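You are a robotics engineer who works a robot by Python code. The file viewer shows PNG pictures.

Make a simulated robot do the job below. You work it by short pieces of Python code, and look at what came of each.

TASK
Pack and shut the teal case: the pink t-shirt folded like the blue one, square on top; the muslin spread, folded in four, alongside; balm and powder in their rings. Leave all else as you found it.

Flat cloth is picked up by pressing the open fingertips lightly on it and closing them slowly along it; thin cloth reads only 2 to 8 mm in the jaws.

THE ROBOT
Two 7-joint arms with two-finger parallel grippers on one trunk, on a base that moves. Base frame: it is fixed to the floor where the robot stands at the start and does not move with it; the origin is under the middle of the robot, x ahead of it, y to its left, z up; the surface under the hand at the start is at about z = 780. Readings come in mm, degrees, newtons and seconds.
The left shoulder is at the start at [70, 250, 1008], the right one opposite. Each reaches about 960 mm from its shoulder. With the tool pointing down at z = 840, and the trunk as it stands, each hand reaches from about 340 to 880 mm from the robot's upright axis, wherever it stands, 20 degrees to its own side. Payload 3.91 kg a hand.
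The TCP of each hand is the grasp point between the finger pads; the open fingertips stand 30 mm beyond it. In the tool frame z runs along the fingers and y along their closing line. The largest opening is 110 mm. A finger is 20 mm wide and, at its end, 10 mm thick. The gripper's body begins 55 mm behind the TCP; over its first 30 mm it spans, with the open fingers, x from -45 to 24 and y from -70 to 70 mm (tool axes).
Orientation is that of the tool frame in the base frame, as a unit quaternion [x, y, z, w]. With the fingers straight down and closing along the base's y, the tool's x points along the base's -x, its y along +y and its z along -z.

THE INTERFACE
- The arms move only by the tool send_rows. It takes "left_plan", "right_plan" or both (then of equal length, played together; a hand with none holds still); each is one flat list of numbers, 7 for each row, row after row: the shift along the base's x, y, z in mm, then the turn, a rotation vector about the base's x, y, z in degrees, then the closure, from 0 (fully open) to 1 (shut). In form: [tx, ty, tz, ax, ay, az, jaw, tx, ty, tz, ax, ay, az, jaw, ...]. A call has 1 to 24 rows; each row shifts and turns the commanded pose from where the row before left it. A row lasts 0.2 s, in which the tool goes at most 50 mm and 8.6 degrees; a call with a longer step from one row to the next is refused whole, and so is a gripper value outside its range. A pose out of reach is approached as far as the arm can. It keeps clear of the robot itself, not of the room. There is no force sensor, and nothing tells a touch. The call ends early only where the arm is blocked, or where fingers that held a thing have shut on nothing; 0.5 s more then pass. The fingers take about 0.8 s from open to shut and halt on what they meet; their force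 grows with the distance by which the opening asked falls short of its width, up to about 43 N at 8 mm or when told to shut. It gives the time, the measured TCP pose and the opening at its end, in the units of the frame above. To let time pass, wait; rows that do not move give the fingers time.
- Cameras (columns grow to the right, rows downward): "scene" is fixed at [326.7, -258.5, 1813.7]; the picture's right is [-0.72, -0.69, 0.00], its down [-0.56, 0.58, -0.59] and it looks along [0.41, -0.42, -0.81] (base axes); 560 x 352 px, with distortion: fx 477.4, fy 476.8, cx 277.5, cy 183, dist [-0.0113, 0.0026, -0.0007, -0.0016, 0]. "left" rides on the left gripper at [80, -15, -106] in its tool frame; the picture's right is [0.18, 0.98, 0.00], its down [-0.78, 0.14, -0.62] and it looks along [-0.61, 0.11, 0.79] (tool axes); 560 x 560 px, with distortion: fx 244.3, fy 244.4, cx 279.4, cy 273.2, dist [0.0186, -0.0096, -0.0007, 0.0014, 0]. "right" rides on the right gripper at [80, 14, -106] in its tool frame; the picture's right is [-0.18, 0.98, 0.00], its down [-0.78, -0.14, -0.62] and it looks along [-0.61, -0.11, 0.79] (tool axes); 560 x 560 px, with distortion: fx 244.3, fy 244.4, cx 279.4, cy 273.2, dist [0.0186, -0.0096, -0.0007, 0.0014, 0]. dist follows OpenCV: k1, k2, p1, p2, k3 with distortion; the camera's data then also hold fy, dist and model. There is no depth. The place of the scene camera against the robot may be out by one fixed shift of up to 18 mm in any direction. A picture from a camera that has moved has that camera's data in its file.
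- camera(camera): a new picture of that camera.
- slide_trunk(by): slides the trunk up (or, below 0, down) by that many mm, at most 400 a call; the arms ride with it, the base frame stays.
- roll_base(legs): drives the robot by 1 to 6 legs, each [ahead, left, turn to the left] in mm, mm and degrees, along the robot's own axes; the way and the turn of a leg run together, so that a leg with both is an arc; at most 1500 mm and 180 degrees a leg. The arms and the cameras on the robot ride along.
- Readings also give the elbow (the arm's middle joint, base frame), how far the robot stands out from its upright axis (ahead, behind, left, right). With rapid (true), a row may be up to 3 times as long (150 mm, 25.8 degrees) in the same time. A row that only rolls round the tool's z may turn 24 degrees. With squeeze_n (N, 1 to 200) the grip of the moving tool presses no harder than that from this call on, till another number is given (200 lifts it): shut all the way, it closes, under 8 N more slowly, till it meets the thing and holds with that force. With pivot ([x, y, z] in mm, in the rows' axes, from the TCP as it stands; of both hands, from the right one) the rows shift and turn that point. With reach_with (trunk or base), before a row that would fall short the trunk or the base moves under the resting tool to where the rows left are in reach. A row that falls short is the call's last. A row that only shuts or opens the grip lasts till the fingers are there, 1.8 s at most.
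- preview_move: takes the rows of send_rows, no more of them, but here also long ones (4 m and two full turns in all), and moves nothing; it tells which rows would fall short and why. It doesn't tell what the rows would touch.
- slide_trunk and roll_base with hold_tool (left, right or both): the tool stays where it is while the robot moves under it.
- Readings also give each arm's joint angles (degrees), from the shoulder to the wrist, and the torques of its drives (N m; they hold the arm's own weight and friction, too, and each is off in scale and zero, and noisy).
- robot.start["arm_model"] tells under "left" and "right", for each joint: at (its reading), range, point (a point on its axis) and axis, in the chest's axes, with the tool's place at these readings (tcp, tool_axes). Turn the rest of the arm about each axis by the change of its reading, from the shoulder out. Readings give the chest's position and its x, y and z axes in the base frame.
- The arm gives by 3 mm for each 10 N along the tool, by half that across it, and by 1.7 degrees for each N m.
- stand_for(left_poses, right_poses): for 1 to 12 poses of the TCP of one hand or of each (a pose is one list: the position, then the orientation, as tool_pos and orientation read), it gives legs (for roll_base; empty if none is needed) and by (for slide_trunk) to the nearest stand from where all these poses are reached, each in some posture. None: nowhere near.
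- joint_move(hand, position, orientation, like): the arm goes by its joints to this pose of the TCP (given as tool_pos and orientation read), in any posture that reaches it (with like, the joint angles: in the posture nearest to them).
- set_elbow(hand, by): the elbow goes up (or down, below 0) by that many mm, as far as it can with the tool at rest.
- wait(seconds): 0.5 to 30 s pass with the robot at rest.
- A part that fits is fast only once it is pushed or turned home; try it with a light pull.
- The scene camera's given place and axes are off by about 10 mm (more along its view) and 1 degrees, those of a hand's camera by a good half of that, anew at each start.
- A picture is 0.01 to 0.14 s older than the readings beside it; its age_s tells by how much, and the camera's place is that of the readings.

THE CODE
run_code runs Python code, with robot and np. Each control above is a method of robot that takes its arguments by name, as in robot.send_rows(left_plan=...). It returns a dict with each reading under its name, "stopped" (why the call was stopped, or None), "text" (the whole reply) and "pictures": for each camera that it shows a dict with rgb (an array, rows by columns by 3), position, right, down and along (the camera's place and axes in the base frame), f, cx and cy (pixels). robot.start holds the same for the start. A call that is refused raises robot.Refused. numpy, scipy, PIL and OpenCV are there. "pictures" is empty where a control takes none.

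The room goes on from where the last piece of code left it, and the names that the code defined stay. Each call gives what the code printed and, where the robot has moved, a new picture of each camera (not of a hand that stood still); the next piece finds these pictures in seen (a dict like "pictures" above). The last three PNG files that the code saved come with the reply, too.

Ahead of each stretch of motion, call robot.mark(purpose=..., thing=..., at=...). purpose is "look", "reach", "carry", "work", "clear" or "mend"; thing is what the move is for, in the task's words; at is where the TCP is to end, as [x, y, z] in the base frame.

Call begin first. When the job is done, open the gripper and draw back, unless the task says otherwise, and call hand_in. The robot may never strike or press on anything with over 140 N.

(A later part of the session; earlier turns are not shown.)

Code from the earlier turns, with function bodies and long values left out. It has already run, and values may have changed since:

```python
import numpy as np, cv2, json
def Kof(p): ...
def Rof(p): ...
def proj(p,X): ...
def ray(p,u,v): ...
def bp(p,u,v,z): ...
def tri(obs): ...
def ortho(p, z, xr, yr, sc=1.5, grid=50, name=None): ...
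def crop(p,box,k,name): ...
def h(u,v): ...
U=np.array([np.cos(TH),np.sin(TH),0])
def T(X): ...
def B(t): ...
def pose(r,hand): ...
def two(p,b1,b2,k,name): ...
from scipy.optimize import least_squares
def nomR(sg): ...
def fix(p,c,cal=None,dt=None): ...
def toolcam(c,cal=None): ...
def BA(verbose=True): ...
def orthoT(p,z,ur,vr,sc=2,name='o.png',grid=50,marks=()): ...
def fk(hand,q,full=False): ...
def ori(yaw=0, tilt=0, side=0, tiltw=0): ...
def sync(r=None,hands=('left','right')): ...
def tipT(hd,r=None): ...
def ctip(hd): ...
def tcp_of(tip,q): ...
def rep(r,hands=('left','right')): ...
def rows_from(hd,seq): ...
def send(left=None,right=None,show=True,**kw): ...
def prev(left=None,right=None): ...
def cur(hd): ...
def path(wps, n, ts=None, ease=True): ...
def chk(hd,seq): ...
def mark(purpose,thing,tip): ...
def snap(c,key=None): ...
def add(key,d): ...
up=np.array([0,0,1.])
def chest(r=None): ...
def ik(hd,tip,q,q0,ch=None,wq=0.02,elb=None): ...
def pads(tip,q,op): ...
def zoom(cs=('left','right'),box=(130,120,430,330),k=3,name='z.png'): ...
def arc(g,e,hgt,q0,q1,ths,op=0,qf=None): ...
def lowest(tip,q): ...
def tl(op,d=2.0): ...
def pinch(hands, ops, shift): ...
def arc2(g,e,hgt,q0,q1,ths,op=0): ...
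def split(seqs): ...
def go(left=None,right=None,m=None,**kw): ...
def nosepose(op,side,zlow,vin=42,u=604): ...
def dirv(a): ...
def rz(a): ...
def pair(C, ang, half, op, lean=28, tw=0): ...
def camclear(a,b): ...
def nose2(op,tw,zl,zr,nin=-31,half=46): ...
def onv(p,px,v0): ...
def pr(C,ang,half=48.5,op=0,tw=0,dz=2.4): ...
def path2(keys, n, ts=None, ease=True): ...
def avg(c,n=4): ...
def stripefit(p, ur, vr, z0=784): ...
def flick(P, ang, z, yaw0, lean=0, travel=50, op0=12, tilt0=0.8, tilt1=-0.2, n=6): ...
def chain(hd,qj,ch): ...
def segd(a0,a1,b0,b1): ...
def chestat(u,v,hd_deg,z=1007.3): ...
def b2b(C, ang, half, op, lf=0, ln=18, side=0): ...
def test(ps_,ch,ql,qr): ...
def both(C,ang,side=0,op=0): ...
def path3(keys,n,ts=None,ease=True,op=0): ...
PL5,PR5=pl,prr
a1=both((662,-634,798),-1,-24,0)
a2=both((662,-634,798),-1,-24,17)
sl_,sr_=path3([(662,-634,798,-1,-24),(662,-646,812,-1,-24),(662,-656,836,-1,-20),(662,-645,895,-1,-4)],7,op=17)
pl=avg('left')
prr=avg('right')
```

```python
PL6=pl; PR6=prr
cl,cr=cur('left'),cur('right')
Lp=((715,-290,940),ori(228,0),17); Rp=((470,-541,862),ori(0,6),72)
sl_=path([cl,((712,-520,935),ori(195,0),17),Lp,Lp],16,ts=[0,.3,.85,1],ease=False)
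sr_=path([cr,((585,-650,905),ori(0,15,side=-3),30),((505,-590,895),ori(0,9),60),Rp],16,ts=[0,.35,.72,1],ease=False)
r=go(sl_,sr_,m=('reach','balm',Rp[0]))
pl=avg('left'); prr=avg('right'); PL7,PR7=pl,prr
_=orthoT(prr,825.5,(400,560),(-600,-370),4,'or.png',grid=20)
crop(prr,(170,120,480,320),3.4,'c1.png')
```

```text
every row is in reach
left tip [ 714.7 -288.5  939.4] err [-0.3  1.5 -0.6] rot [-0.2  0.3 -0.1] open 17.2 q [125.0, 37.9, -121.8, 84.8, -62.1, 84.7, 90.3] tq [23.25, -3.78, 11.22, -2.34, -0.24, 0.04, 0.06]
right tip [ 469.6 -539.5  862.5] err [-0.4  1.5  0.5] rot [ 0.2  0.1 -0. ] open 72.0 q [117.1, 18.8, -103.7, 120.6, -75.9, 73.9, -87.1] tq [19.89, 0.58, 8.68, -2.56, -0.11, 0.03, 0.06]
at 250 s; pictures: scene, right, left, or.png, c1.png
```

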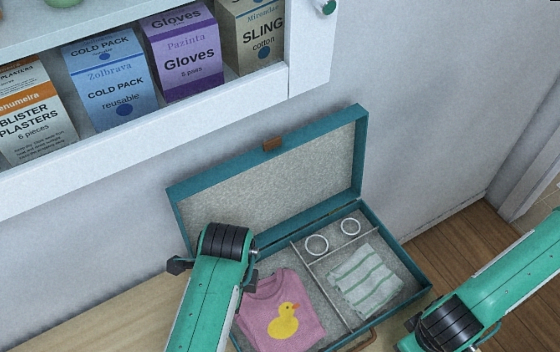

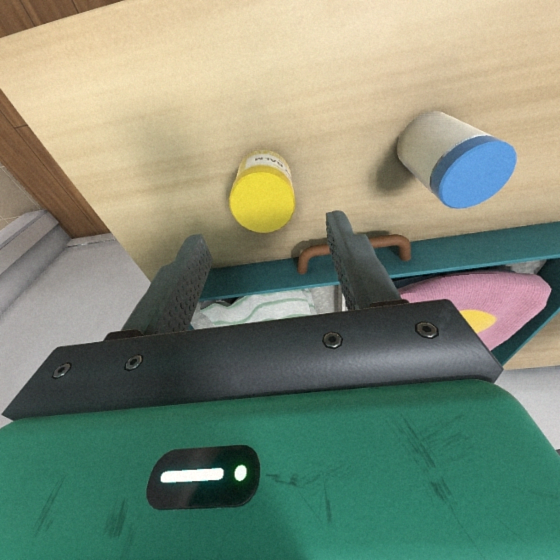

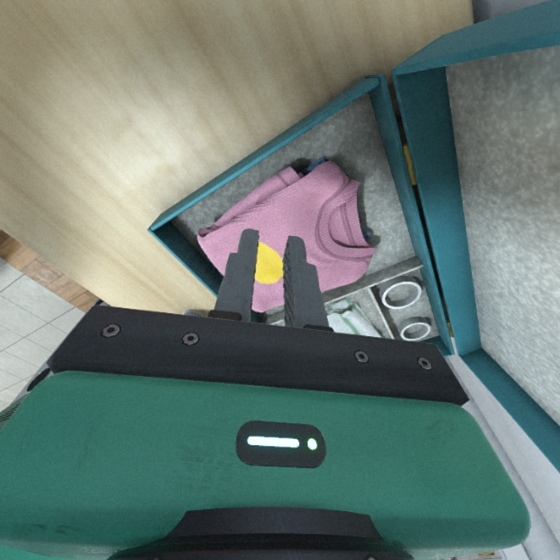

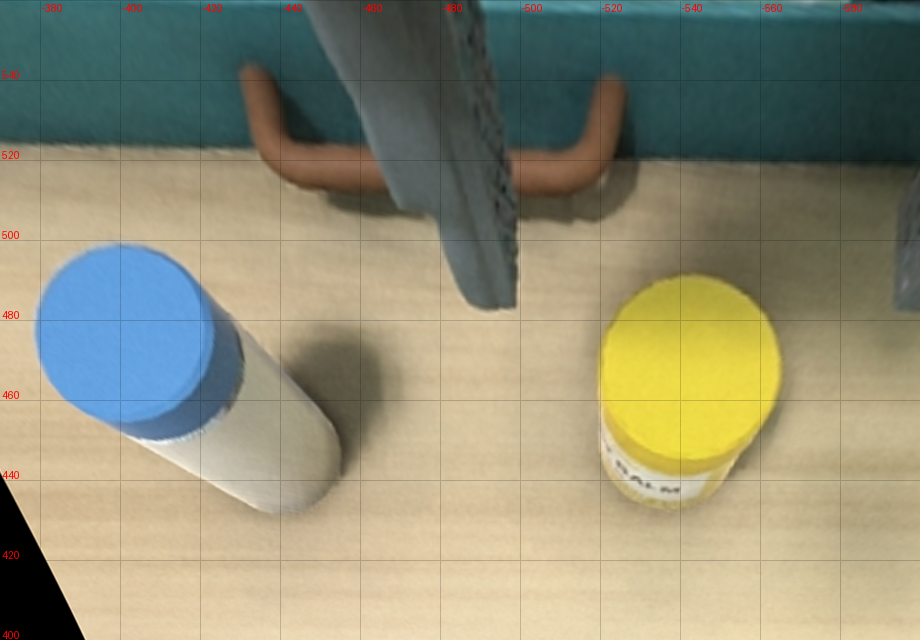

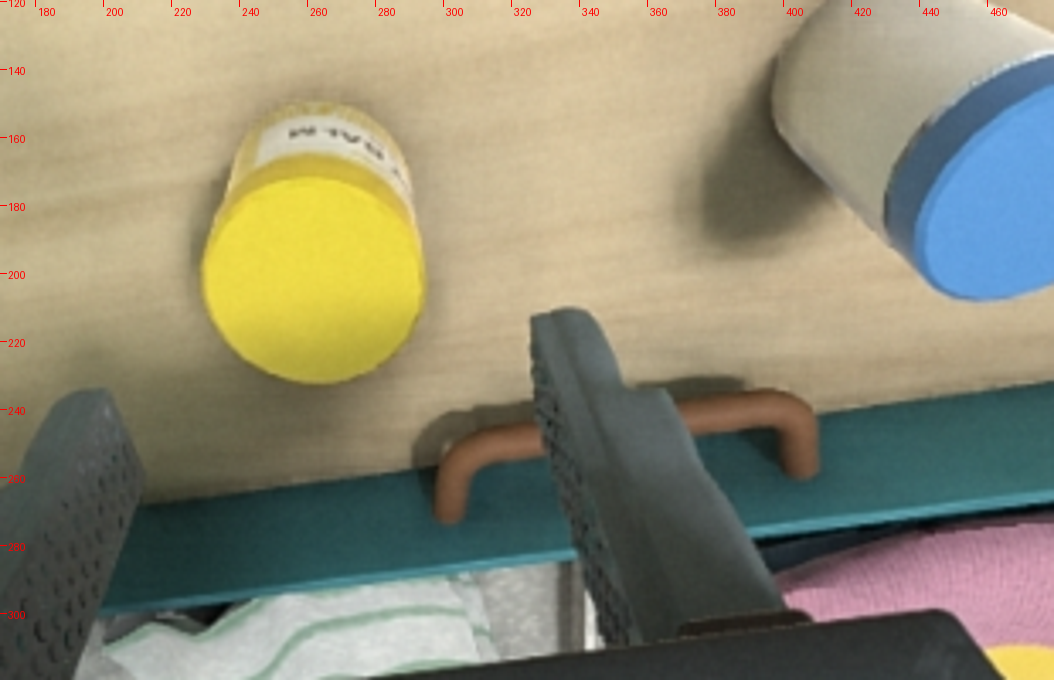

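```python
from scipy.ndimage import map_coordinates, gaussian_filter
def fitcirc(p,z,c0,r0,angs=(0,360),w=3.5,sign=0,ch=None,n=60):
    # circle in the plane z from the strongest radial edge near radius r0
    img=p['rgb'].astype(float); c=np.array(c0,float); r_=r0
    for it in range(3):
        th=np.radians(np.linspace(*angs,n)); rr=r_+np.linspace(-w,w,57)
        X=np.stack([c[0]+np.cos(th)[:,None]*rr,c[1]+np.sin(th)[:,None]*rr,np.full((n,57),z)],-1); uv=proj(p,B(X))
        S=np.stack([map_coordinates(img[...,k],[uv[...,1],uv[...,0]],order=3) for k in range(3)],-1)
        G=np.gradient(gaussian_filter(S,(0,2,0)),axis=1)
        g=np.linalg.norm(G,axis=-1) if sign==0 else sign*G.sum(-1)
        k=g[:,3:-3].argmax(1)+3; P=X[np.arange(n),k,:2]
        o=least_squares(lambda x:np.linalg.norm(P-x[:2],axis=1)-x[2],[*c,r_],loss='cauchy',f_scale=0.4); c,r_=o.x[:2],o.x[2]; w=max(2,w*0.7)
    return np.round(c,1),round(2*r_,1),round(float(np.median(np.abs(o.fun))),2)
def at(p,c,z0,z1):
    o=T(np.array(p['position'])); c=np.array([*c,z0]); return (o+(c-o)*(z1-o[2])/(z0-o[2]))[:2]
for z in (820,825.5,830): print('balm top',z,fitcirc(PR7,z,at(PR7,(468.5,-542.5),825.5,z),22.5,(-130,130),w=2.5))
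print('balm base',fitcirc(PR7,781,(470,-542),21.5,(110,250)))
for z in (840,845,850): print('powder top',z,fitcirc(PR7,z,at(PR7,(477,-401),825.5,z),19.5,w=2.5))
print('powder base',fitcirc(PR7,781,(468,-417),19,(150,300)))
for nm,p in (('L5',PL5),('L6',PL6),('L7',PL7),('R6',PR6),('R5',PR5)):
    for z in (798,804):
        print(nm,z,'big',fitcirc(p,z,at(p,(786,-538),800,z),28,sign=-1,w=4),fitcirc(p,z,at(p,(786,-538),800,z),24,sign=1,w=4),' small',fitcirc(p,z,at(p,(783,-637),800,z),24.5,sign=-1,w=4),fitcirc(p,z,at(p,(783,-637),800,z),20.5,sign=1,w=4))
```

```text
balm top 820 (array([ 470.9, -543.4]), np.float64(47.1), 0.28)
balm top 825.5 (array([ 468. , -542.5]), np.float64(45.5), 0.27)
balm top 830 (array([ 465.6, -541.9]), np.float64(44.2), 0.26)
balm base (array([ 479.1, -544.7]), np.float64(52.6), 0.58)
powder top 840 (array([ 468.2, -412.1]), np.float64(40.4), 0.14)
powder top 845 (array([ 465.2, -415.9]), np.float64(39.0), 0.14)
powder top 850 (array([ 462.3, -419.7]), np.float64(37.6), 0.14)
powder base (array([ 462.2, -421.6]), np.float64(31.5), 0.44)
L5 798 big (array([ 784.2, -539.6]), np.float64(57.7), 0.07) (array([ 784.2, -539.6]), np.float64(48.8), 0.07)  small (array([ 782.2, -640.6]), np.float64(49.7), 0.08) (array([ 782.3, -640.6]), np.float64(40.9), 0.08)
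L5 804 big (array([ 784.5, -538. ]), np.float64(56.6), 0.07) (array([ 784.5, -538.1]), np.float64(47.9), 0.07)  small (array([ 782.6, -637.1]), np.float64(48.8), 0.08) (array([ 782.6, -637.1]), np.float64(40.1), 0.08)
L6 798 big (array([ 783.5, -536.7]), np.float64(57.5), 0.07) (array([ 783.6, -536.6]), np.float64(48.9), 0.06)  small (array([ 781.8, -637.4]), np.float64(49.6), 0.07) (array([ 781.7, -637.4]), np.float64(40.6), 0.07)
L6 804 big (array([ 783.8, -539.4]), np.float64(56.0), 0.07) (array([ 783.8, -539.4]), np.float64(47.6), 0.07)  small (array([ 782.1, -637.5]), np.float64(48.3), 0.06) (array([ 781.9, -637.5]), np.float64(39.5), 0.07)
L7 798 big (array([ 786.6, -542.6]), np.float64(58.2), 0.21) (array([ 786.8, -542.5]), np.float64(49.0), 0.13)  small (array([ 784.5, -644.4]), np.float64(50.5), 0.22) (array([ 785. , -644.1]), np.float64(40.8), 0.19)
L7 804 big (array([ 786. , -535.6]), np.float64(56.9), 0.21) (array([ 786.2, -535.5]), np.float64(47.9), 0.13)  small (array([ 784. , -635.2]), np.float64(49.4), 0.21) (array([ 784.5, -634.9]), np.float64(39.9), 0.18)
R6 798 big (array([ 789. , -535.8]), np.float64(58.1), 0.28) (array([ 789. , -536.1]), np.float64(49.4), 0.27)  small (array([ 786.8, -635.9]), np.float64(51.5), 0.66) (array([ 787.8, -635.2]), np.float64(46.7), 0.94)
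R6 804 big (array([ 780.4, -538.6]), np.float64(56.3), 0.27) (array([ 780.4, -538.9]), np.float64(47.9), 0.28)  small (array([ 778.2, -635.7]), np.float64(49.9), 0.67) (array([ 779.4, -635.1]), np.float64(45.3), 0.67)
R5 798 big (array([ 788.3, -538.1]), np.float64(55.1), 0.55) (array([ 787.8, -537.9]), np.float64(47.0), 0.49)  small (array([ 786.2, -636.6]), np.float64(49.1), 0.2) (array([ 786.3, -636.5]), np.float64(40.4), 0.15)
R5 804 big (array([ 783., -534.]), np.float64(56.8), 0.6) (array([ 782. , -535.6]), np.float64(46.0), 0.47)  small (array([ 780.5, -632.1]), np.float64(48.0), 0.16) (array([ 780.5, -632.1]), np.float64(39.6), 0.16)
at 250 s; pictures: none, as the robot has not moved
```

```python
_=orthoT(PR7,781,(430,520),(-580,-385),6,'or.png',grid=10)
print(T(PR7['position']))
print('balm base',fitcirc(PR7,781,(467,-542),22,(115,240),w=2))
print('powder base',fitcirc(PR7,781,(461,-423),18,(150,290),w=2))
```

```text
[ 385.1 -519.1  981.3]
balm base (array([ 468.4, -542. ]), np.float64(44.1), 0.14)
powder base (array([ 463.9, -418.2]), np.float64(38.6), 0.17)
at 250 s; pictures: or.png
```

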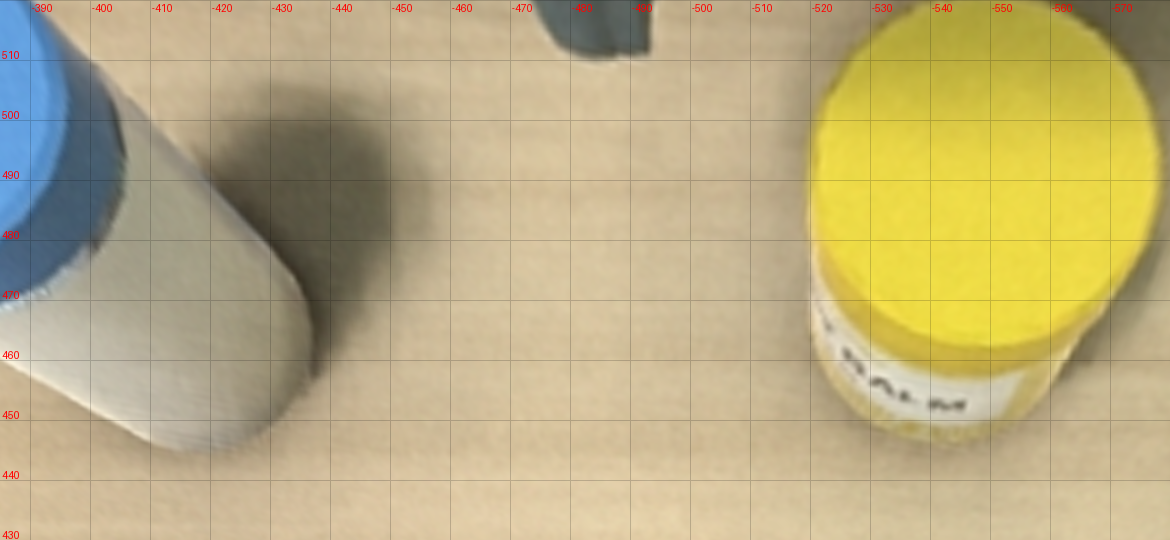

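```python
G=((469.5,-543,805),ori(0,6),64)
r=go(None,path([cur('right'),G],4),m=('reach','balm',G[0]),show=False)
r=send(None,[(G[0],G[1],0)],squeeze_n=20)
PRg=avg('right'); print([ (z,fitcirc(PRg,z,(468,-542),22.7,(-60,60),w=3)) for z in (822,825,828)])
```

```text
every row is in reach
right tip [ 469.4 -541.6  804.7] err [-0.1  1.4 -0.3] rot [-0.1  0.1 -0. ] open 44.7 q [112.9, 17.4, -108.9, 121.9, -83.2, 69.7, -83.8] tq [19.71, -0.34, 9.15, -1.95, -0.08, -0.03, 0.17]
[(822, (array([ 471.7, -543.5]), np.float64(45.8), 0.11)), (825, (array([ 469.1, -542.9]), np.float64(44.5), 0.14)), (828, (array([ 466.6, -542.2]), np.float64(43.1), 0.14))]
at 253 s; pictures: scene, right
```

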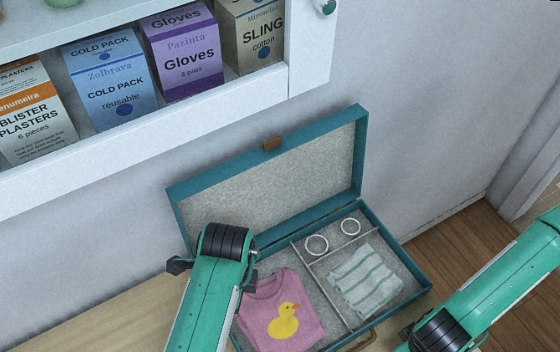

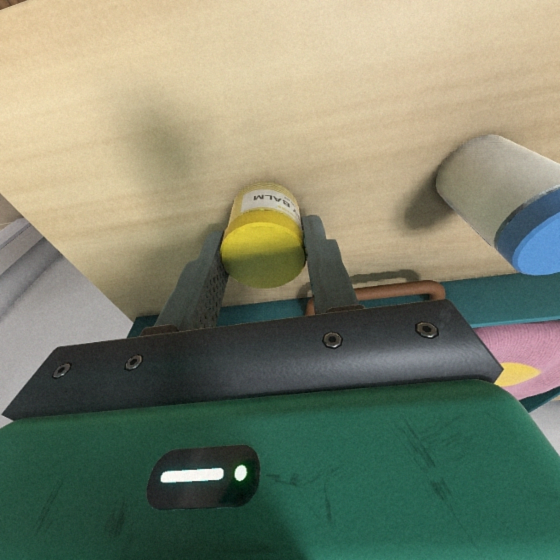

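```python
q_=ori(0,6); H=((784.5,-537.5,836),q_,0)
sq=path([cur('right'),((480,-543,860),q_,0),((560,-542,885),q_,0),((720,-539,880),q_,0),((780,-537.5,858),q_,0),H],15)
r=go(None,sq,m=('carry','balm',(784.5,-537.5,809)))
pl=avg('left'); prr=avg('right')
crop(prr,(190,140,350,300),5,'c1.png'); crop(pl,(350,220,470,350),6,'c2.png')
print('ring R',fitcirc(prr,801,(785,-537),28.5,(120,240),sign=-1,w=3), 'jar top',fitcirc(prr,tipT('right')[2]+19.8,(785,-537),22.5,(-60,60),w=3))
```

```text
every row is in reach
right tip [ 784.  -535.4  835.9] err [-0.5  2.1 -0.1] rot [-0.2 -0.1 -0. ] open 44.7 q [102.7, 2.4, -106.9, 56.1, -75.2, 79.6, -133.0] tq [28.89, 1.29, 8.27, -2.96, -0.06, -0.06, 0.05]
ring R (array([ 785.4, -538.4]), np.float64(55.6), 0.07) jar top (array([ 783.8, -536.6]), np.float64(46.3), 0.07)
at 257 s; pictures: scene, right, c1.png, c2.png
```

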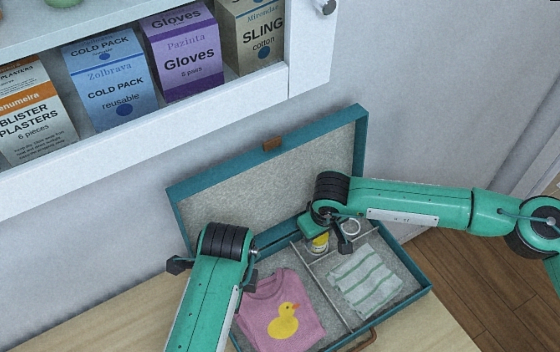

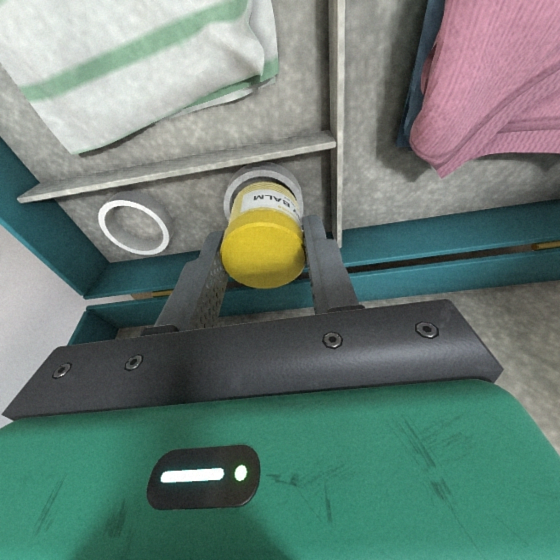

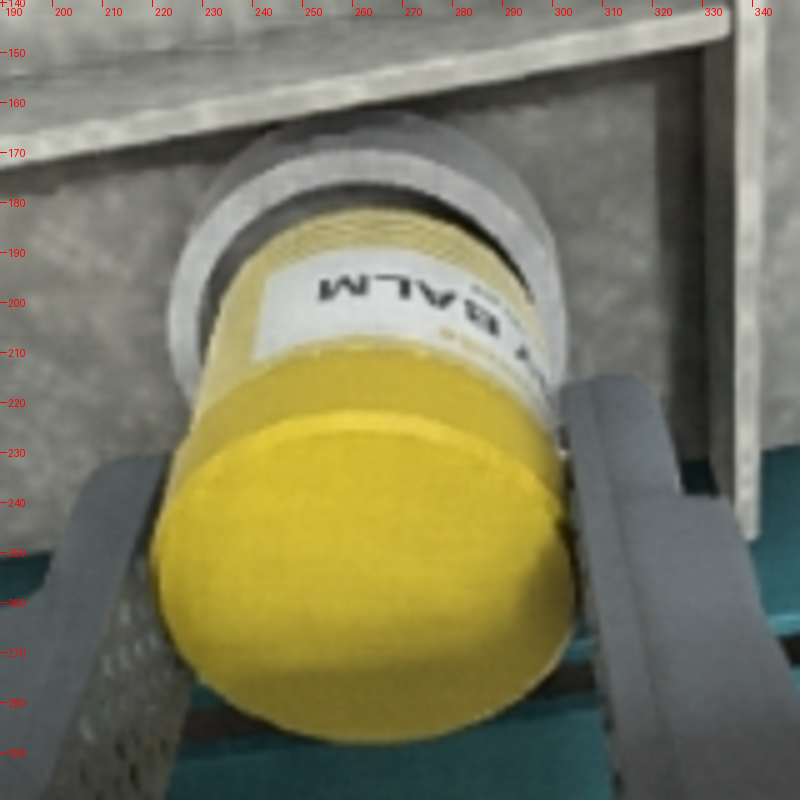

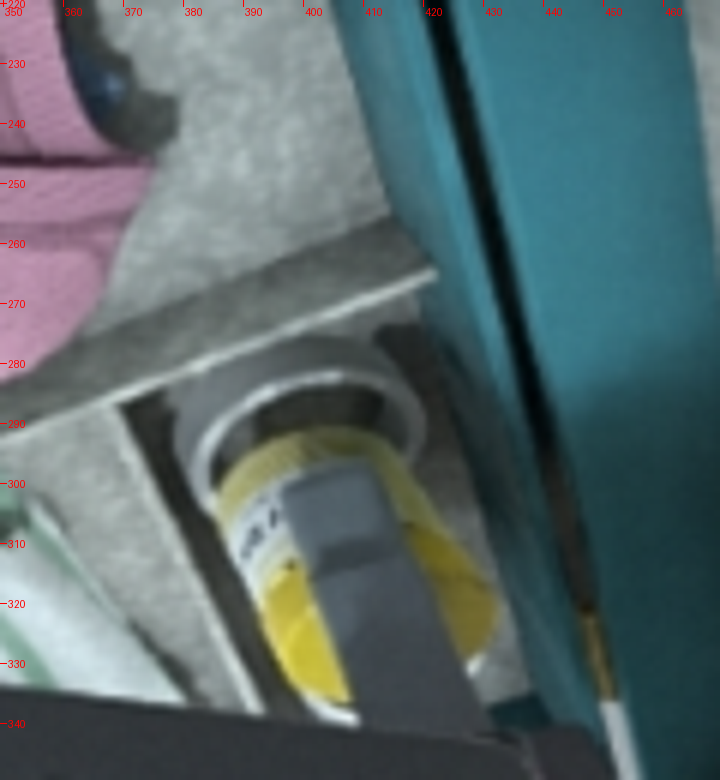

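```python
zb=tipT('right')[2]-23.7
for z in (zb-2,zb,zb+2): print('jar bottom R',round(z,1),fitcirc(prr,z,at(prr,(783,-536),zb,z),22,(125,235),w=2.5))
for z in (799,801,803): print('ring R',z,fitcirc(prr,z,(785,-538),28,(100,260),sign=-1,w=3),fitcirc(prr,z,(785,-538),24,(130,260),sign=1,w=2),' small',fitcirc(prr,z,(783,-637),24.5,sign=-1,w=3),fitcirc(prr,z,(783,-637),20.2,sign=1,w=3))
print('ring L',fitcirc(pl,801,(786,-539),28.5,(10,170),sign=-1,w=3),'jar bottom L',fitcirc(pl,zb,(785,-538),22,(20,160),w=3))
_=orthoT(pl,zb,(745,825),(-580,-495),8,'ol.png',grid=10)
```

```text
jar bottom R 810.2 (array([ 783.8, -536.3]), np.float64(44.9), 0.07)
jar bottom R 812.2 (array([ 782.7, -536. ]), np.float64(44.3), 0.07)
jar bottom R 814.2 (array([ 781.5, -535.7]), np.float64(43.7), 0.07)
ring R 799 (array([ 786.7, -538.6]), np.float64(56.6), 0.08) (array([ 786.5, -538.7]), np.float64(47.9), 0.07)  small (array([ 784.5, -636.8]), np.float64(48.2), 0.08) (array([ 784.5, -636.9]), np.float64(39.9), 0.07)
ring R 801 (array([ 785.6, -538.3]), np.float64(55.8), 0.07) (array([ 785.4, -538.4]), np.float64(47.3), 0.07)  small (array([ 783.4, -635.3]), np.float64(47.6), 0.08) (array([ 783.4, -635.3]), np.float64(39.4), 0.07)
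ring R 803 (array([ 784.4, -538. ]), np.float64(55.1), 0.07) (array([ 784.2, -538.1]), np.float64(46.7), 0.07)  small (array([ 782.3, -633.7]), np.float64(47.0), 0.08) (array([ 782.3, -633.7]), np.float64(38.8), 0.07)
ring L (array([ 786.2, -539.8]), np.float64(58.2), 0.24) jar bottom L (array([ 782., -539.]), np.float64(44.6), 0.16)
at 257 s; pictures: ol.png
```

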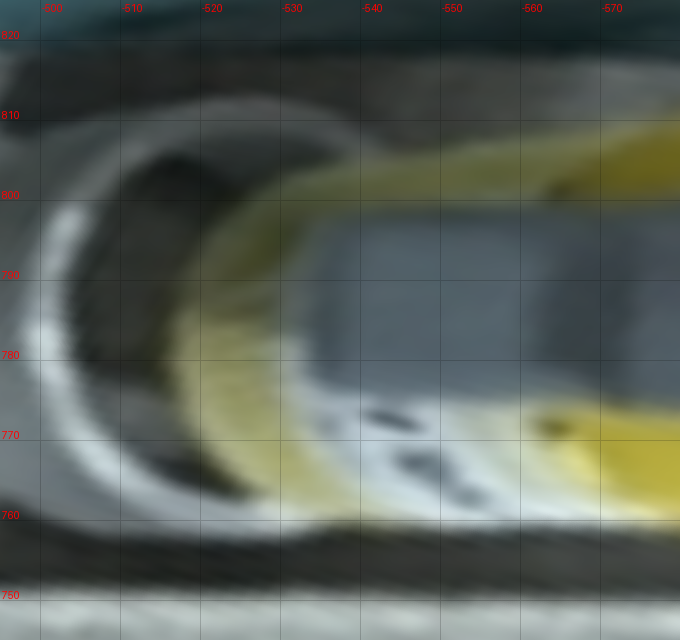

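```python
P_=np.array([788.2,-539.7,0])
r=go(None,[(P_+up*z,q_,0) for z in (831,826,820,815,811)],m=('carry','balm',P_+up*809))
prr=avg('right'); pl=avg('left'); crop(prr,(190,140,350,300),5,'c1.png')
```

```text
every row is in reach
right tip [ 788.4 -538.4  811.6] err [0.2 1.3 0.6] rot [-0.2 -0.1 -0. ] open 44.7 q [100.7, 2.3, -107.5, 55.5, -76.2, 78.0, -133.4] tq [28.47, 0.82, 8.47, -2.78, -0.03, -0.02, 0.07]
at 259 s; pictures: scene, right, c1.png
```

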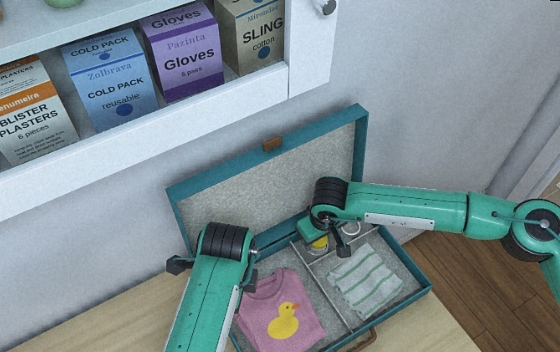

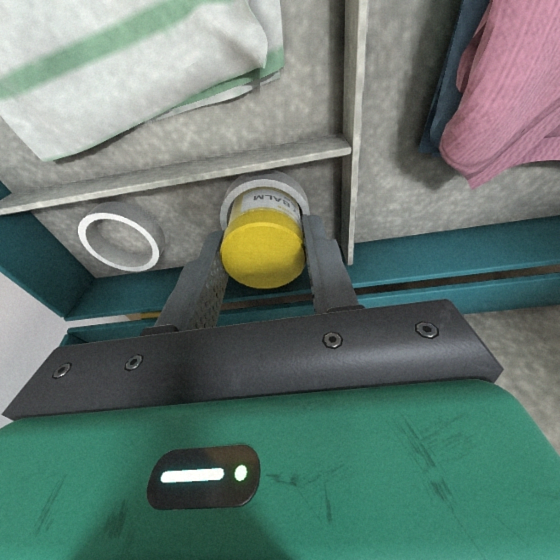

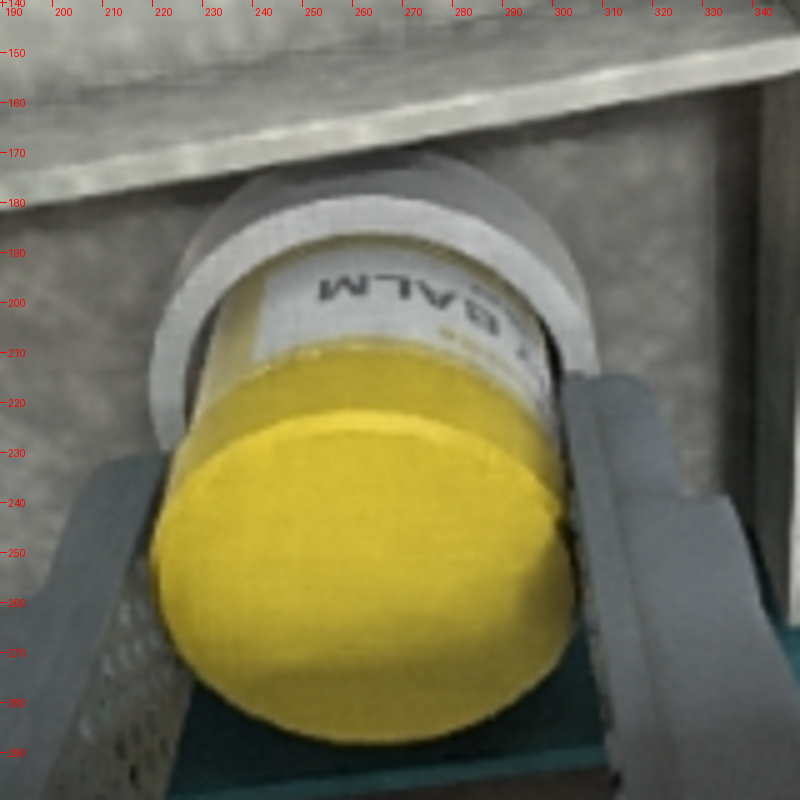

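```python
r=send(None,[(P_+up*806.5,q_,0)])
print('small',[ (z,fitcirc(avg('right'),z,(784,-637),24.3,sign=-1,w=3)) for z in (798,799,800,801)])
mark('clear','balm',P_+up*870)
r=send(None,[(P_+up*807.5,q_,58),(P_+up*807.5,q_,58)],show=False)
G=((465,-419.3,823),q_,58)
sq=path([cur('right'),(P_+[-2,0,850],q_,58),((735,-522,880),q_,58),((520,-435,890),q_,58),((467,-420,868),q_,58),G],19)
r=go(None,sq,m=('reach','powder',G[0]))
```

```text
right tip [ 788.2 -538.4  809.5] err [0.  1.3 3. ] rot [-0.2 -0.2 -0.1] open 44.7 q [100.5, 2.3, -107.5, 55.5, -76.3, 77.7, -133.3] tq [25.54, 0.06, 7.24, -2.07, 0.02, -0.07, 0.05]
small [(798, (array([ 784.6, -637.6]), np.float64(48.3), 0.14)), (799, (array([ 784. , -636.6]), np.float64(47.9), 0.08)), (800, (array([ 783.4, -635.7]), np.float64(47.6), 0.11)), (801, (array([ 782.7, -634.8]), np.float64(47.2), 0.08))]
every row is in reach
right tip [ 464.6 -417.8  823.3] err [-0.4  1.5  0.3] rot [-0.1  0.1 -0. ] open 57.7 q [114.3, -0.5, -104.8, 108.2, -76.6, 70.3, -80.4] tq [19.63, 3.17, 9.05, -2.63, -0.18, -0.08, 0.13]
at 264 s; pictures: scene, right
```

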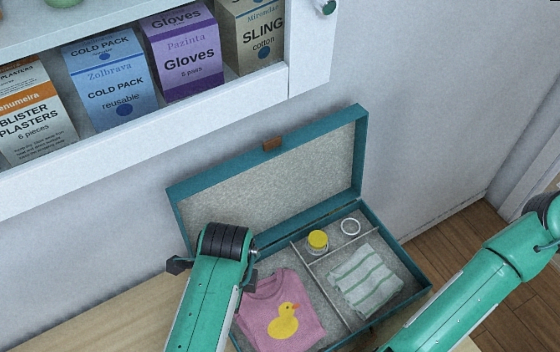

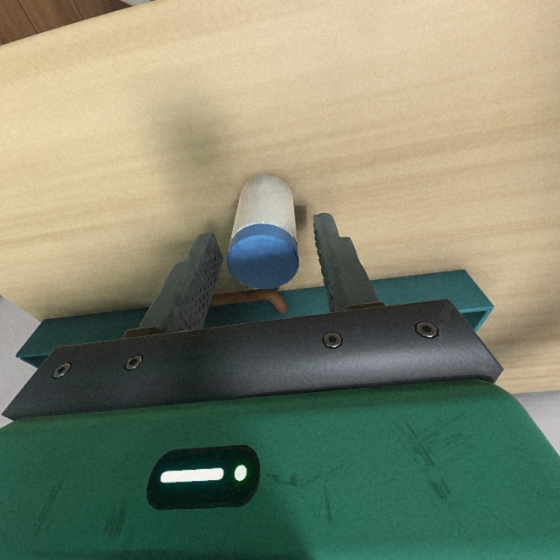

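```python
r=send(None,[(G[0],q_,0)],squeeze_n=20)
p0=avg('right'); print('base',fitcirc(p0,781,(464,-418),18.5,(125,235),w=2.5))
H=((786,-638,853),q_,0)
sq=path([cur('right'),((476,-426,878),q_,0),((560,-485,900),q_,0),((730,-602,895),q_,0),((782,-636,874),q_,0),H],17)
r=go(None,sq,m=('carry','powder',(786,-638,828)))
pl=avg('left'); prr=avg('right')
crop(prr,(190,140,350,300),5,'c1.png'); crop(pl,(360,270,470,360),7,'c2.png')
zb=tipT('right')[2]-42.3
for z in (zb-2,zb,zb+2): print('jar bottom R',round(z,1),fitcirc(prr,z,at(prr,(784.5,-636.5),zb,z),18.3,(125,235),w=2.5))
for z in (798,799,801): print('ring R',z,fitcirc(prr,z,(784,-637),24,(100,260),sign=-1,w=3),fitcirc(prr,z,(784,-637),20,(130,240),sign=1,w=2))
print('ring L',fitcirc(pl,801,(784.3,-639.8),24.8,(10,170),sign=-1,w=3),'jar bottom L',fitcirc(pl,zb,(784,-639),18.3,(20,160),w=3))
```

```text
right tip [ 465.1 -417.9  823.9] err [0.1 1.4 0.9] rot [-0.   0.2 -0.1] open 36.7 q [114.2, -0.4, -104.7, 108.1, -76.5, 70.3, -80.6] tq [19.3, 3.56, 9.2, -2.96, -0.07, 0.06, 0.05]
base (array([ 464.6, -418.2]), np.float64(37.9), 0.18)
every row is in reach
right tip [ 785.8 -636.8  853.4] err [-0.2  1.2  0.4] rot [-0.1  0.  -0. ] open 36.7 q [104.5, 14.1, -106.5, 63.4, -76.0, 80.5, -137.5] tq [27.91, -0.06, 8.98, -2.44, -0.17, -0.18, 0.14]
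jar bottom R 809.1 (array([ 786.4, -637.5]), np.float64(38.4), 0.07)
jar bottom R 811.1 (array([ 785.4, -637.2]), np.float64(38.0), 0.07)
jar bottom R 813.1 (array([ 784.3, -637. ]), np.float64(37.5), 0.07)
ring R 798 (array([ 784.9, -638.6]), np.float64(48.5), 0.07) (array([ 784.8, -638.7]), np.float64(40.0), 0.07)
ring R 799 (array([ 784.4, -638.5]), np.float64(48.2), 0.07) (array([ 784.3, -638.6]), np.float64(39.7), 0.07)
ring R 801 (array([ 783.4, -638.3]), np.float64(47.6), 0.07) (array([ 783.4, -638.3]), np.float64(39.3), 0.07)
ring L (array([ 784.4, -640. ]), np.float64(49.8), 0.34) jar bottom L (array([ 785.2, -639.5]), np.float64(36.2), 0.29)
at 269 s; pictures: scene, right, c1.png, c2.png
```

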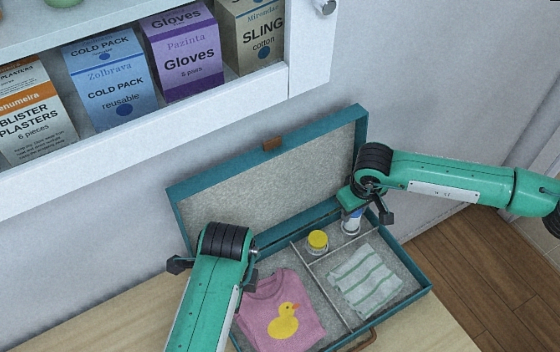

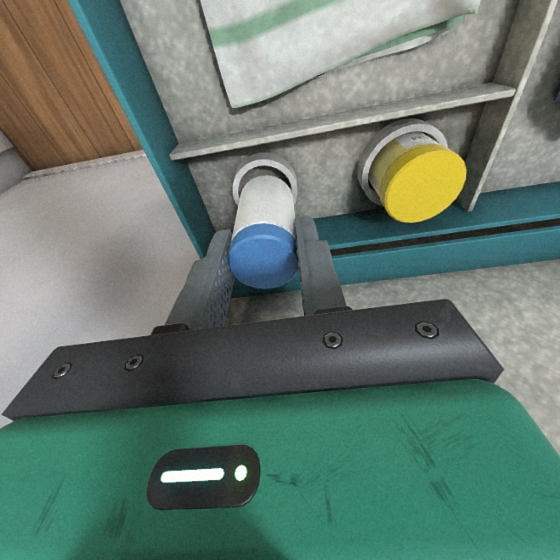

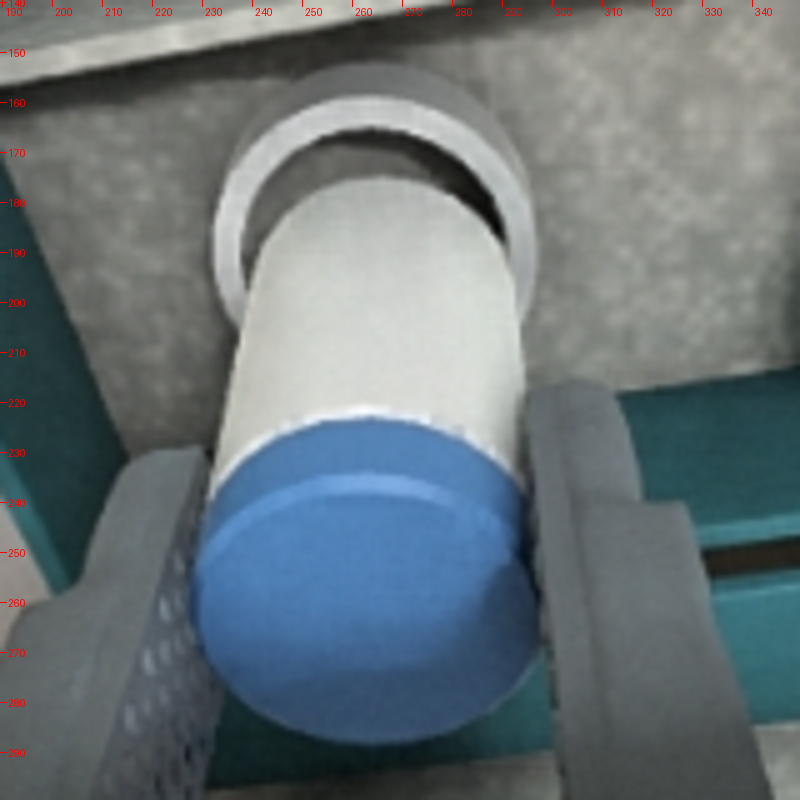

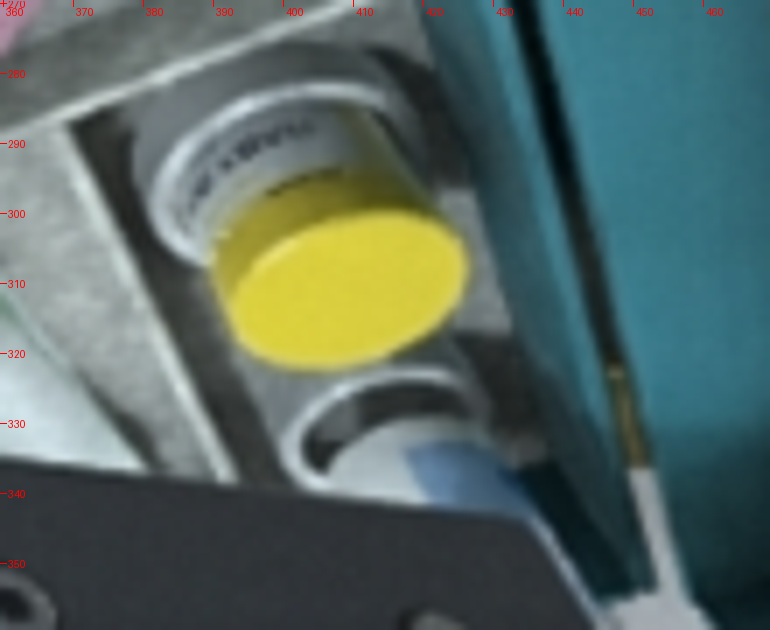

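```python
P_=np.array([785.2,-639.3,0])
r=go(None,[(P_+up*z,q_,0) for z in (848,843,838,833,829,826.5)],m=('carry','powder',P_+up*828))
prr=avg('right'); crop(prr,(190,140,350,300),5,'c1.png')
ps=avg('scene',6); crop(ps,(230,100,310,170),11,'c2.png'); pl=avg('left')
```

```text
every row is in reach
right tip [ 785.3 -638.1  828.7] err [0.1 1.2 2.2] rot [-0.1 -0.1 -0.1] open 36.7 q [102.6, 14.5, -107.1, 64.2, -77.3, 78.5, -136.9] tq [25.89, -0.43, 8.24, -2.0, 0.06, -0.06, 0.05]
at 271 s; pictures: scene, right, c1.png, c2.png
```

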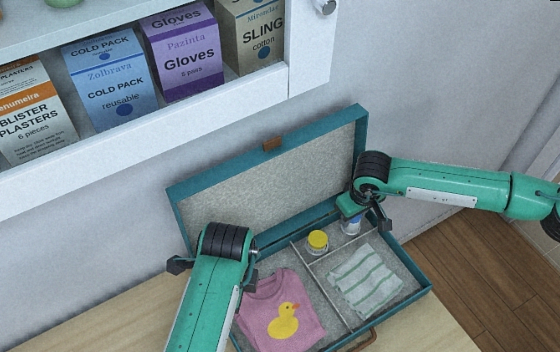

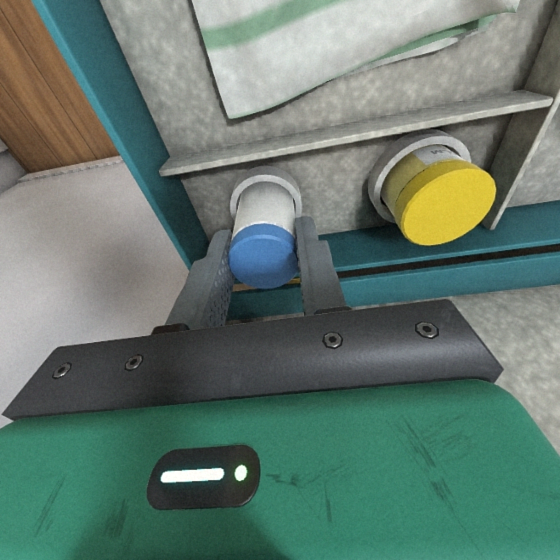

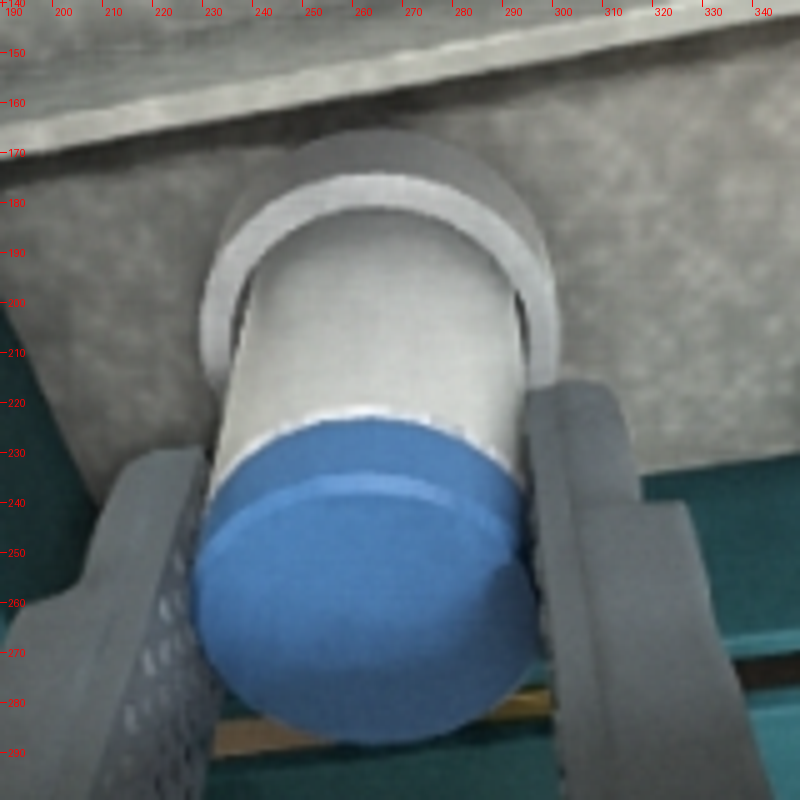

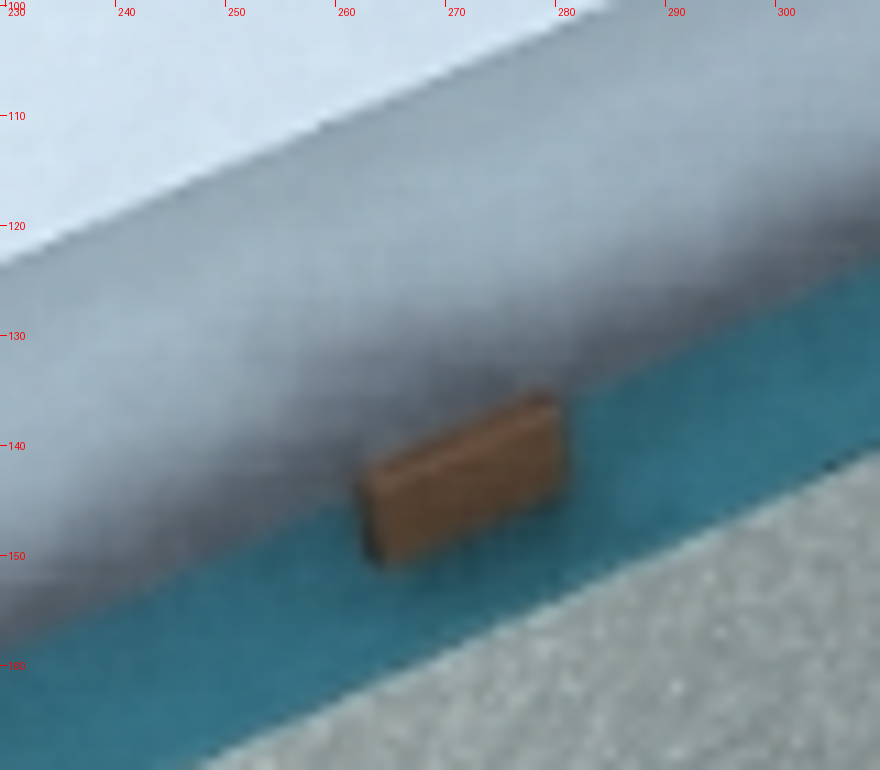

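```python
mark('clear','powder',P_+up*880)
r=send(None,[(P_+up*827.5,q_,49),(P_+up*827.5,q_,49)],show=False)
Lp=((560,-90,960),ori(258,20),40)
Rp=((805,-475,1132),ori(0,60),66)
sr_=path([cur('right'),(P_+[-2,0,872],q_,49),((750,-590,970),ori(0,24),58),((765,-505,1090),ori(0,50),66),Rp],18,ts=[0,.17,.45,.78,1])
sl_=path([cur('left'),((640,-175,960),ori(243,10),30),Lp,Lp],18,ts=[0,.35,.75,1])
r=go(sl_,sr_,m=('reach','lid of the teal case',Rp[0]))
prr=avg('right'); pl=avg('left'); ps=avg('scene'); PR8=prr
crop(prr,(190,130,350,290),5,'c1.png'); crop(ps,(200,200,440,352),4.5,'c2.png')
```

```text
every row is in reach
left tip [560.4 -88.8 959.2] err [ 0.4  1.2 -0.8] rot [ 0.1 -0.1 -0.3] open 39.3 q [141.1, 77.7, -124.9, 100.2, -58.2, 98.0, 106.7] tq [12.42, -10.94, 11.78, -0.87, 0.24, -0.11, 0.07]
right tip [ 804.8 -473.1 1132. ] err [-0.2  1.9  0. ] rot [ 0.1  0.2 -0.1] open 65.5 q [126.9, 3.6, -106.3, 75.4, -108.4, 64.4, -103.6] tq [23.66, 4.34, 7.87, -5.32, -0.86, -0.3, 0.17]
at 275 s; pictures: scene, right, left, c1.png, c2.png
```

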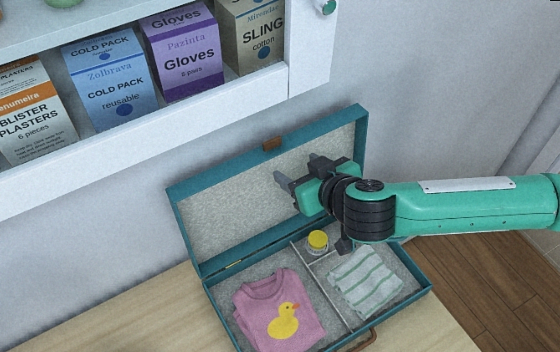

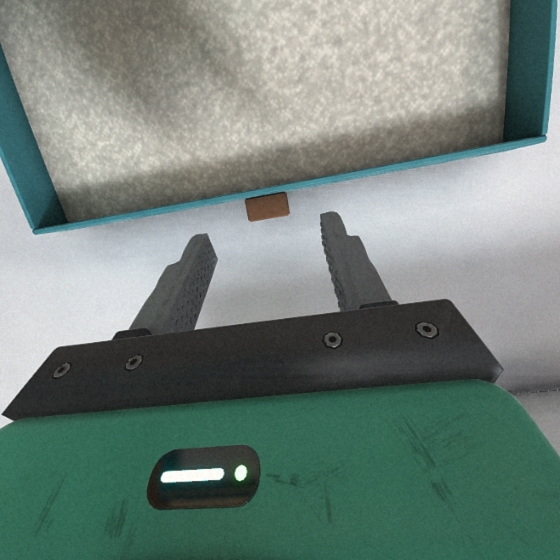

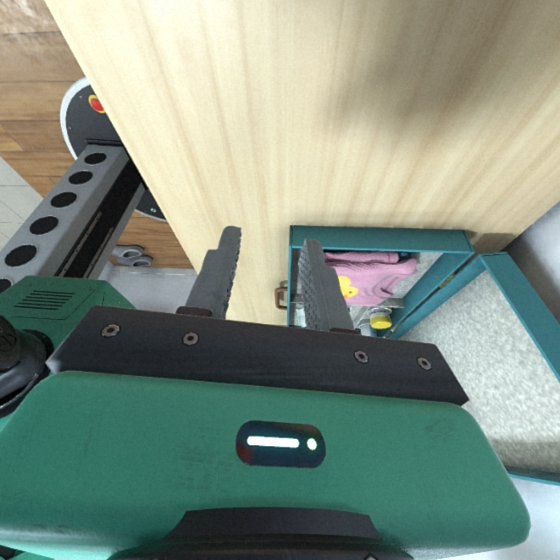

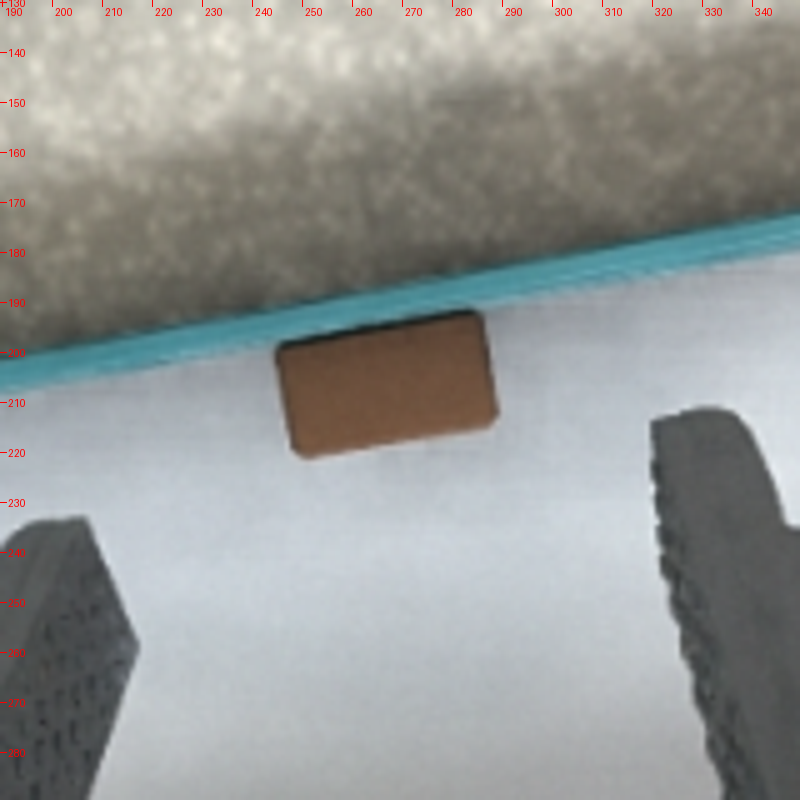

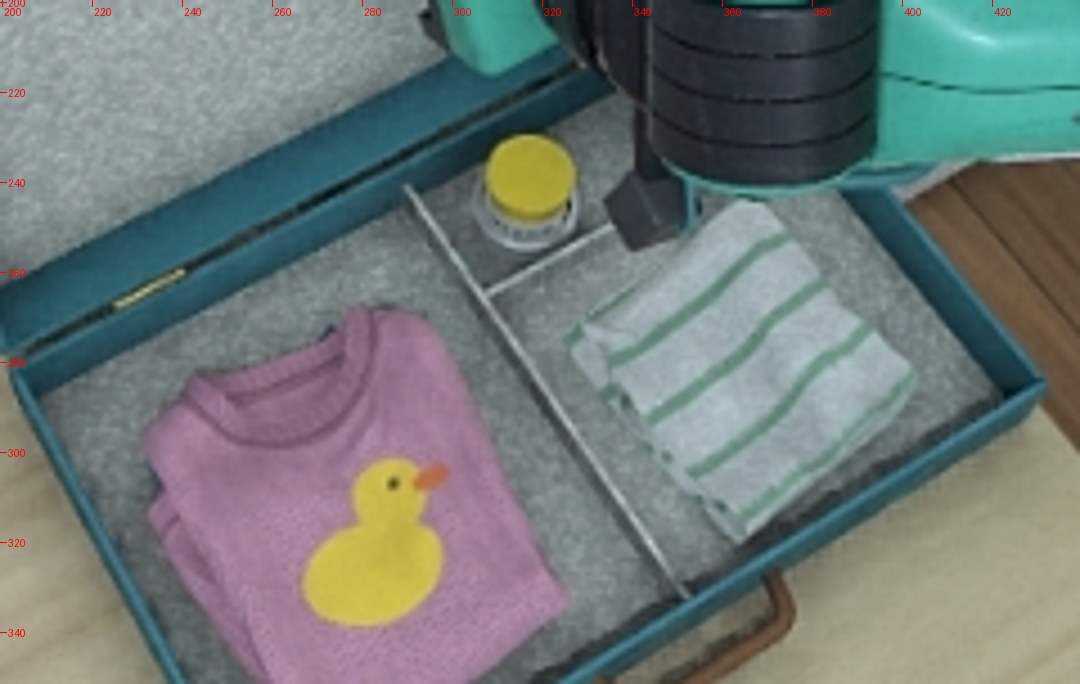

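```python
for nm,o in [('tab base R',[(prr,245,199),(ps,281,144)]),('tab base L',[(prr,286,191.5),(ps,264.5,151)]),('tab top R',[(prr,248.5,222),(ps,280,136)]),('tab top L',[(prr,289.5,214.5),(ps,263,143.5)]),
             ('lid R',[(prr,33,233),(ps,368,113)]),('lid L',[(prr,548,138),(ps,166,189)])]:
    X,e_=tri(o); print(nm,np.round(T(X),1),e_)
def onu(p,px,u0):
    d=ray(p,*px); o=p['position']; return T(o+d*(u0-o@U)/(d@U))
for u0 in (855,860,865): print(u0,np.round(onu(prr,(33,233),u0),1),np.round(onu(prr,(548,138),u0-0),1))
print('left cam side: ',[np.round(onv(pl,px,-259),1) for px in [(291,249),(474,251),(483,254),(509,252)]],[np.round(onv(pl,px,-259),1) for px in [(290,226),(466,231)]])
for nm,px in [('hingeL',(407,160)),('hingeR',(450,329))]: print(nm,[np.round(T(bp(PL7,*px,z)),1) for z in (824,828)])
for nm,px in [('hingeR',(464,62))]: print(nm,[np.round(T(bp(PL5,*px,z)),1) for z in (824,828)])
print(T(tri([(PL7,450,329),(PL5,464,62)])[0]))
crop(pl,(420,200,560,320),7,'c1.png')
```

```text
tab base R [ 891.4 -498.1 1092.6] [array([ 1. , -0.6]), array([ 0.5, -0.3])]
tab base L [ 892.8 -460.3 1092.7] [array([ 0.2, -0.2]), array([ 0.1, -0.1])]
tab top R [ 894.9 -498.6 1113.2] [array([ 1.7, -0.9]), array([ 0.9, -0.5])]
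tab top L [ 895.9 -459.8 1113.1] [array([ 0.8, -0.5]), array([ 0.4, -0.3])]
lid R [ 868.2 -695.9 1092.8] [array([ 0.6, -0. ]), array([0.2, 0. ])]
lid L [ 896.7 -252.5 1095.7] [array([-15.1,  11.2]), array([-1.1,  5.6])]
855 [ 855.  -681.1 1095.3] [ 855.  -277.9 1096.8]
860 [ 860.  -686.9 1094.3] [ 860.  -273.4 1095.9]
865 [ 865.  -692.7 1093.3] [ 865. -269. 1095.]
left cam side:  [array([ 569.6, -259. ,  827.6]), array([ 834.1, -259. ,  825.3]), array([ 844.5, -259. ,  830.5]), array([ 881.5, -259. ,  826. ])] [array([ 566.8, -259. ,  780.4]), array([ 836.2, -259. ,  786.6])]
hingeL [array([ 834.6, -335.2,  824. ]), array([ 833.4, -333.4,  828. ])]
hingeR [array([ 831. , -627.1,  824. ]), array([ 829.9, -620.6,  828. ])]
hingeR [array([ 826.6, -622.5,  824. ]), array([ 826.2, -620.2,  828. ])]
[ 827.9 -619.4  828.9]
at 275 s; pictures: c1.png
```

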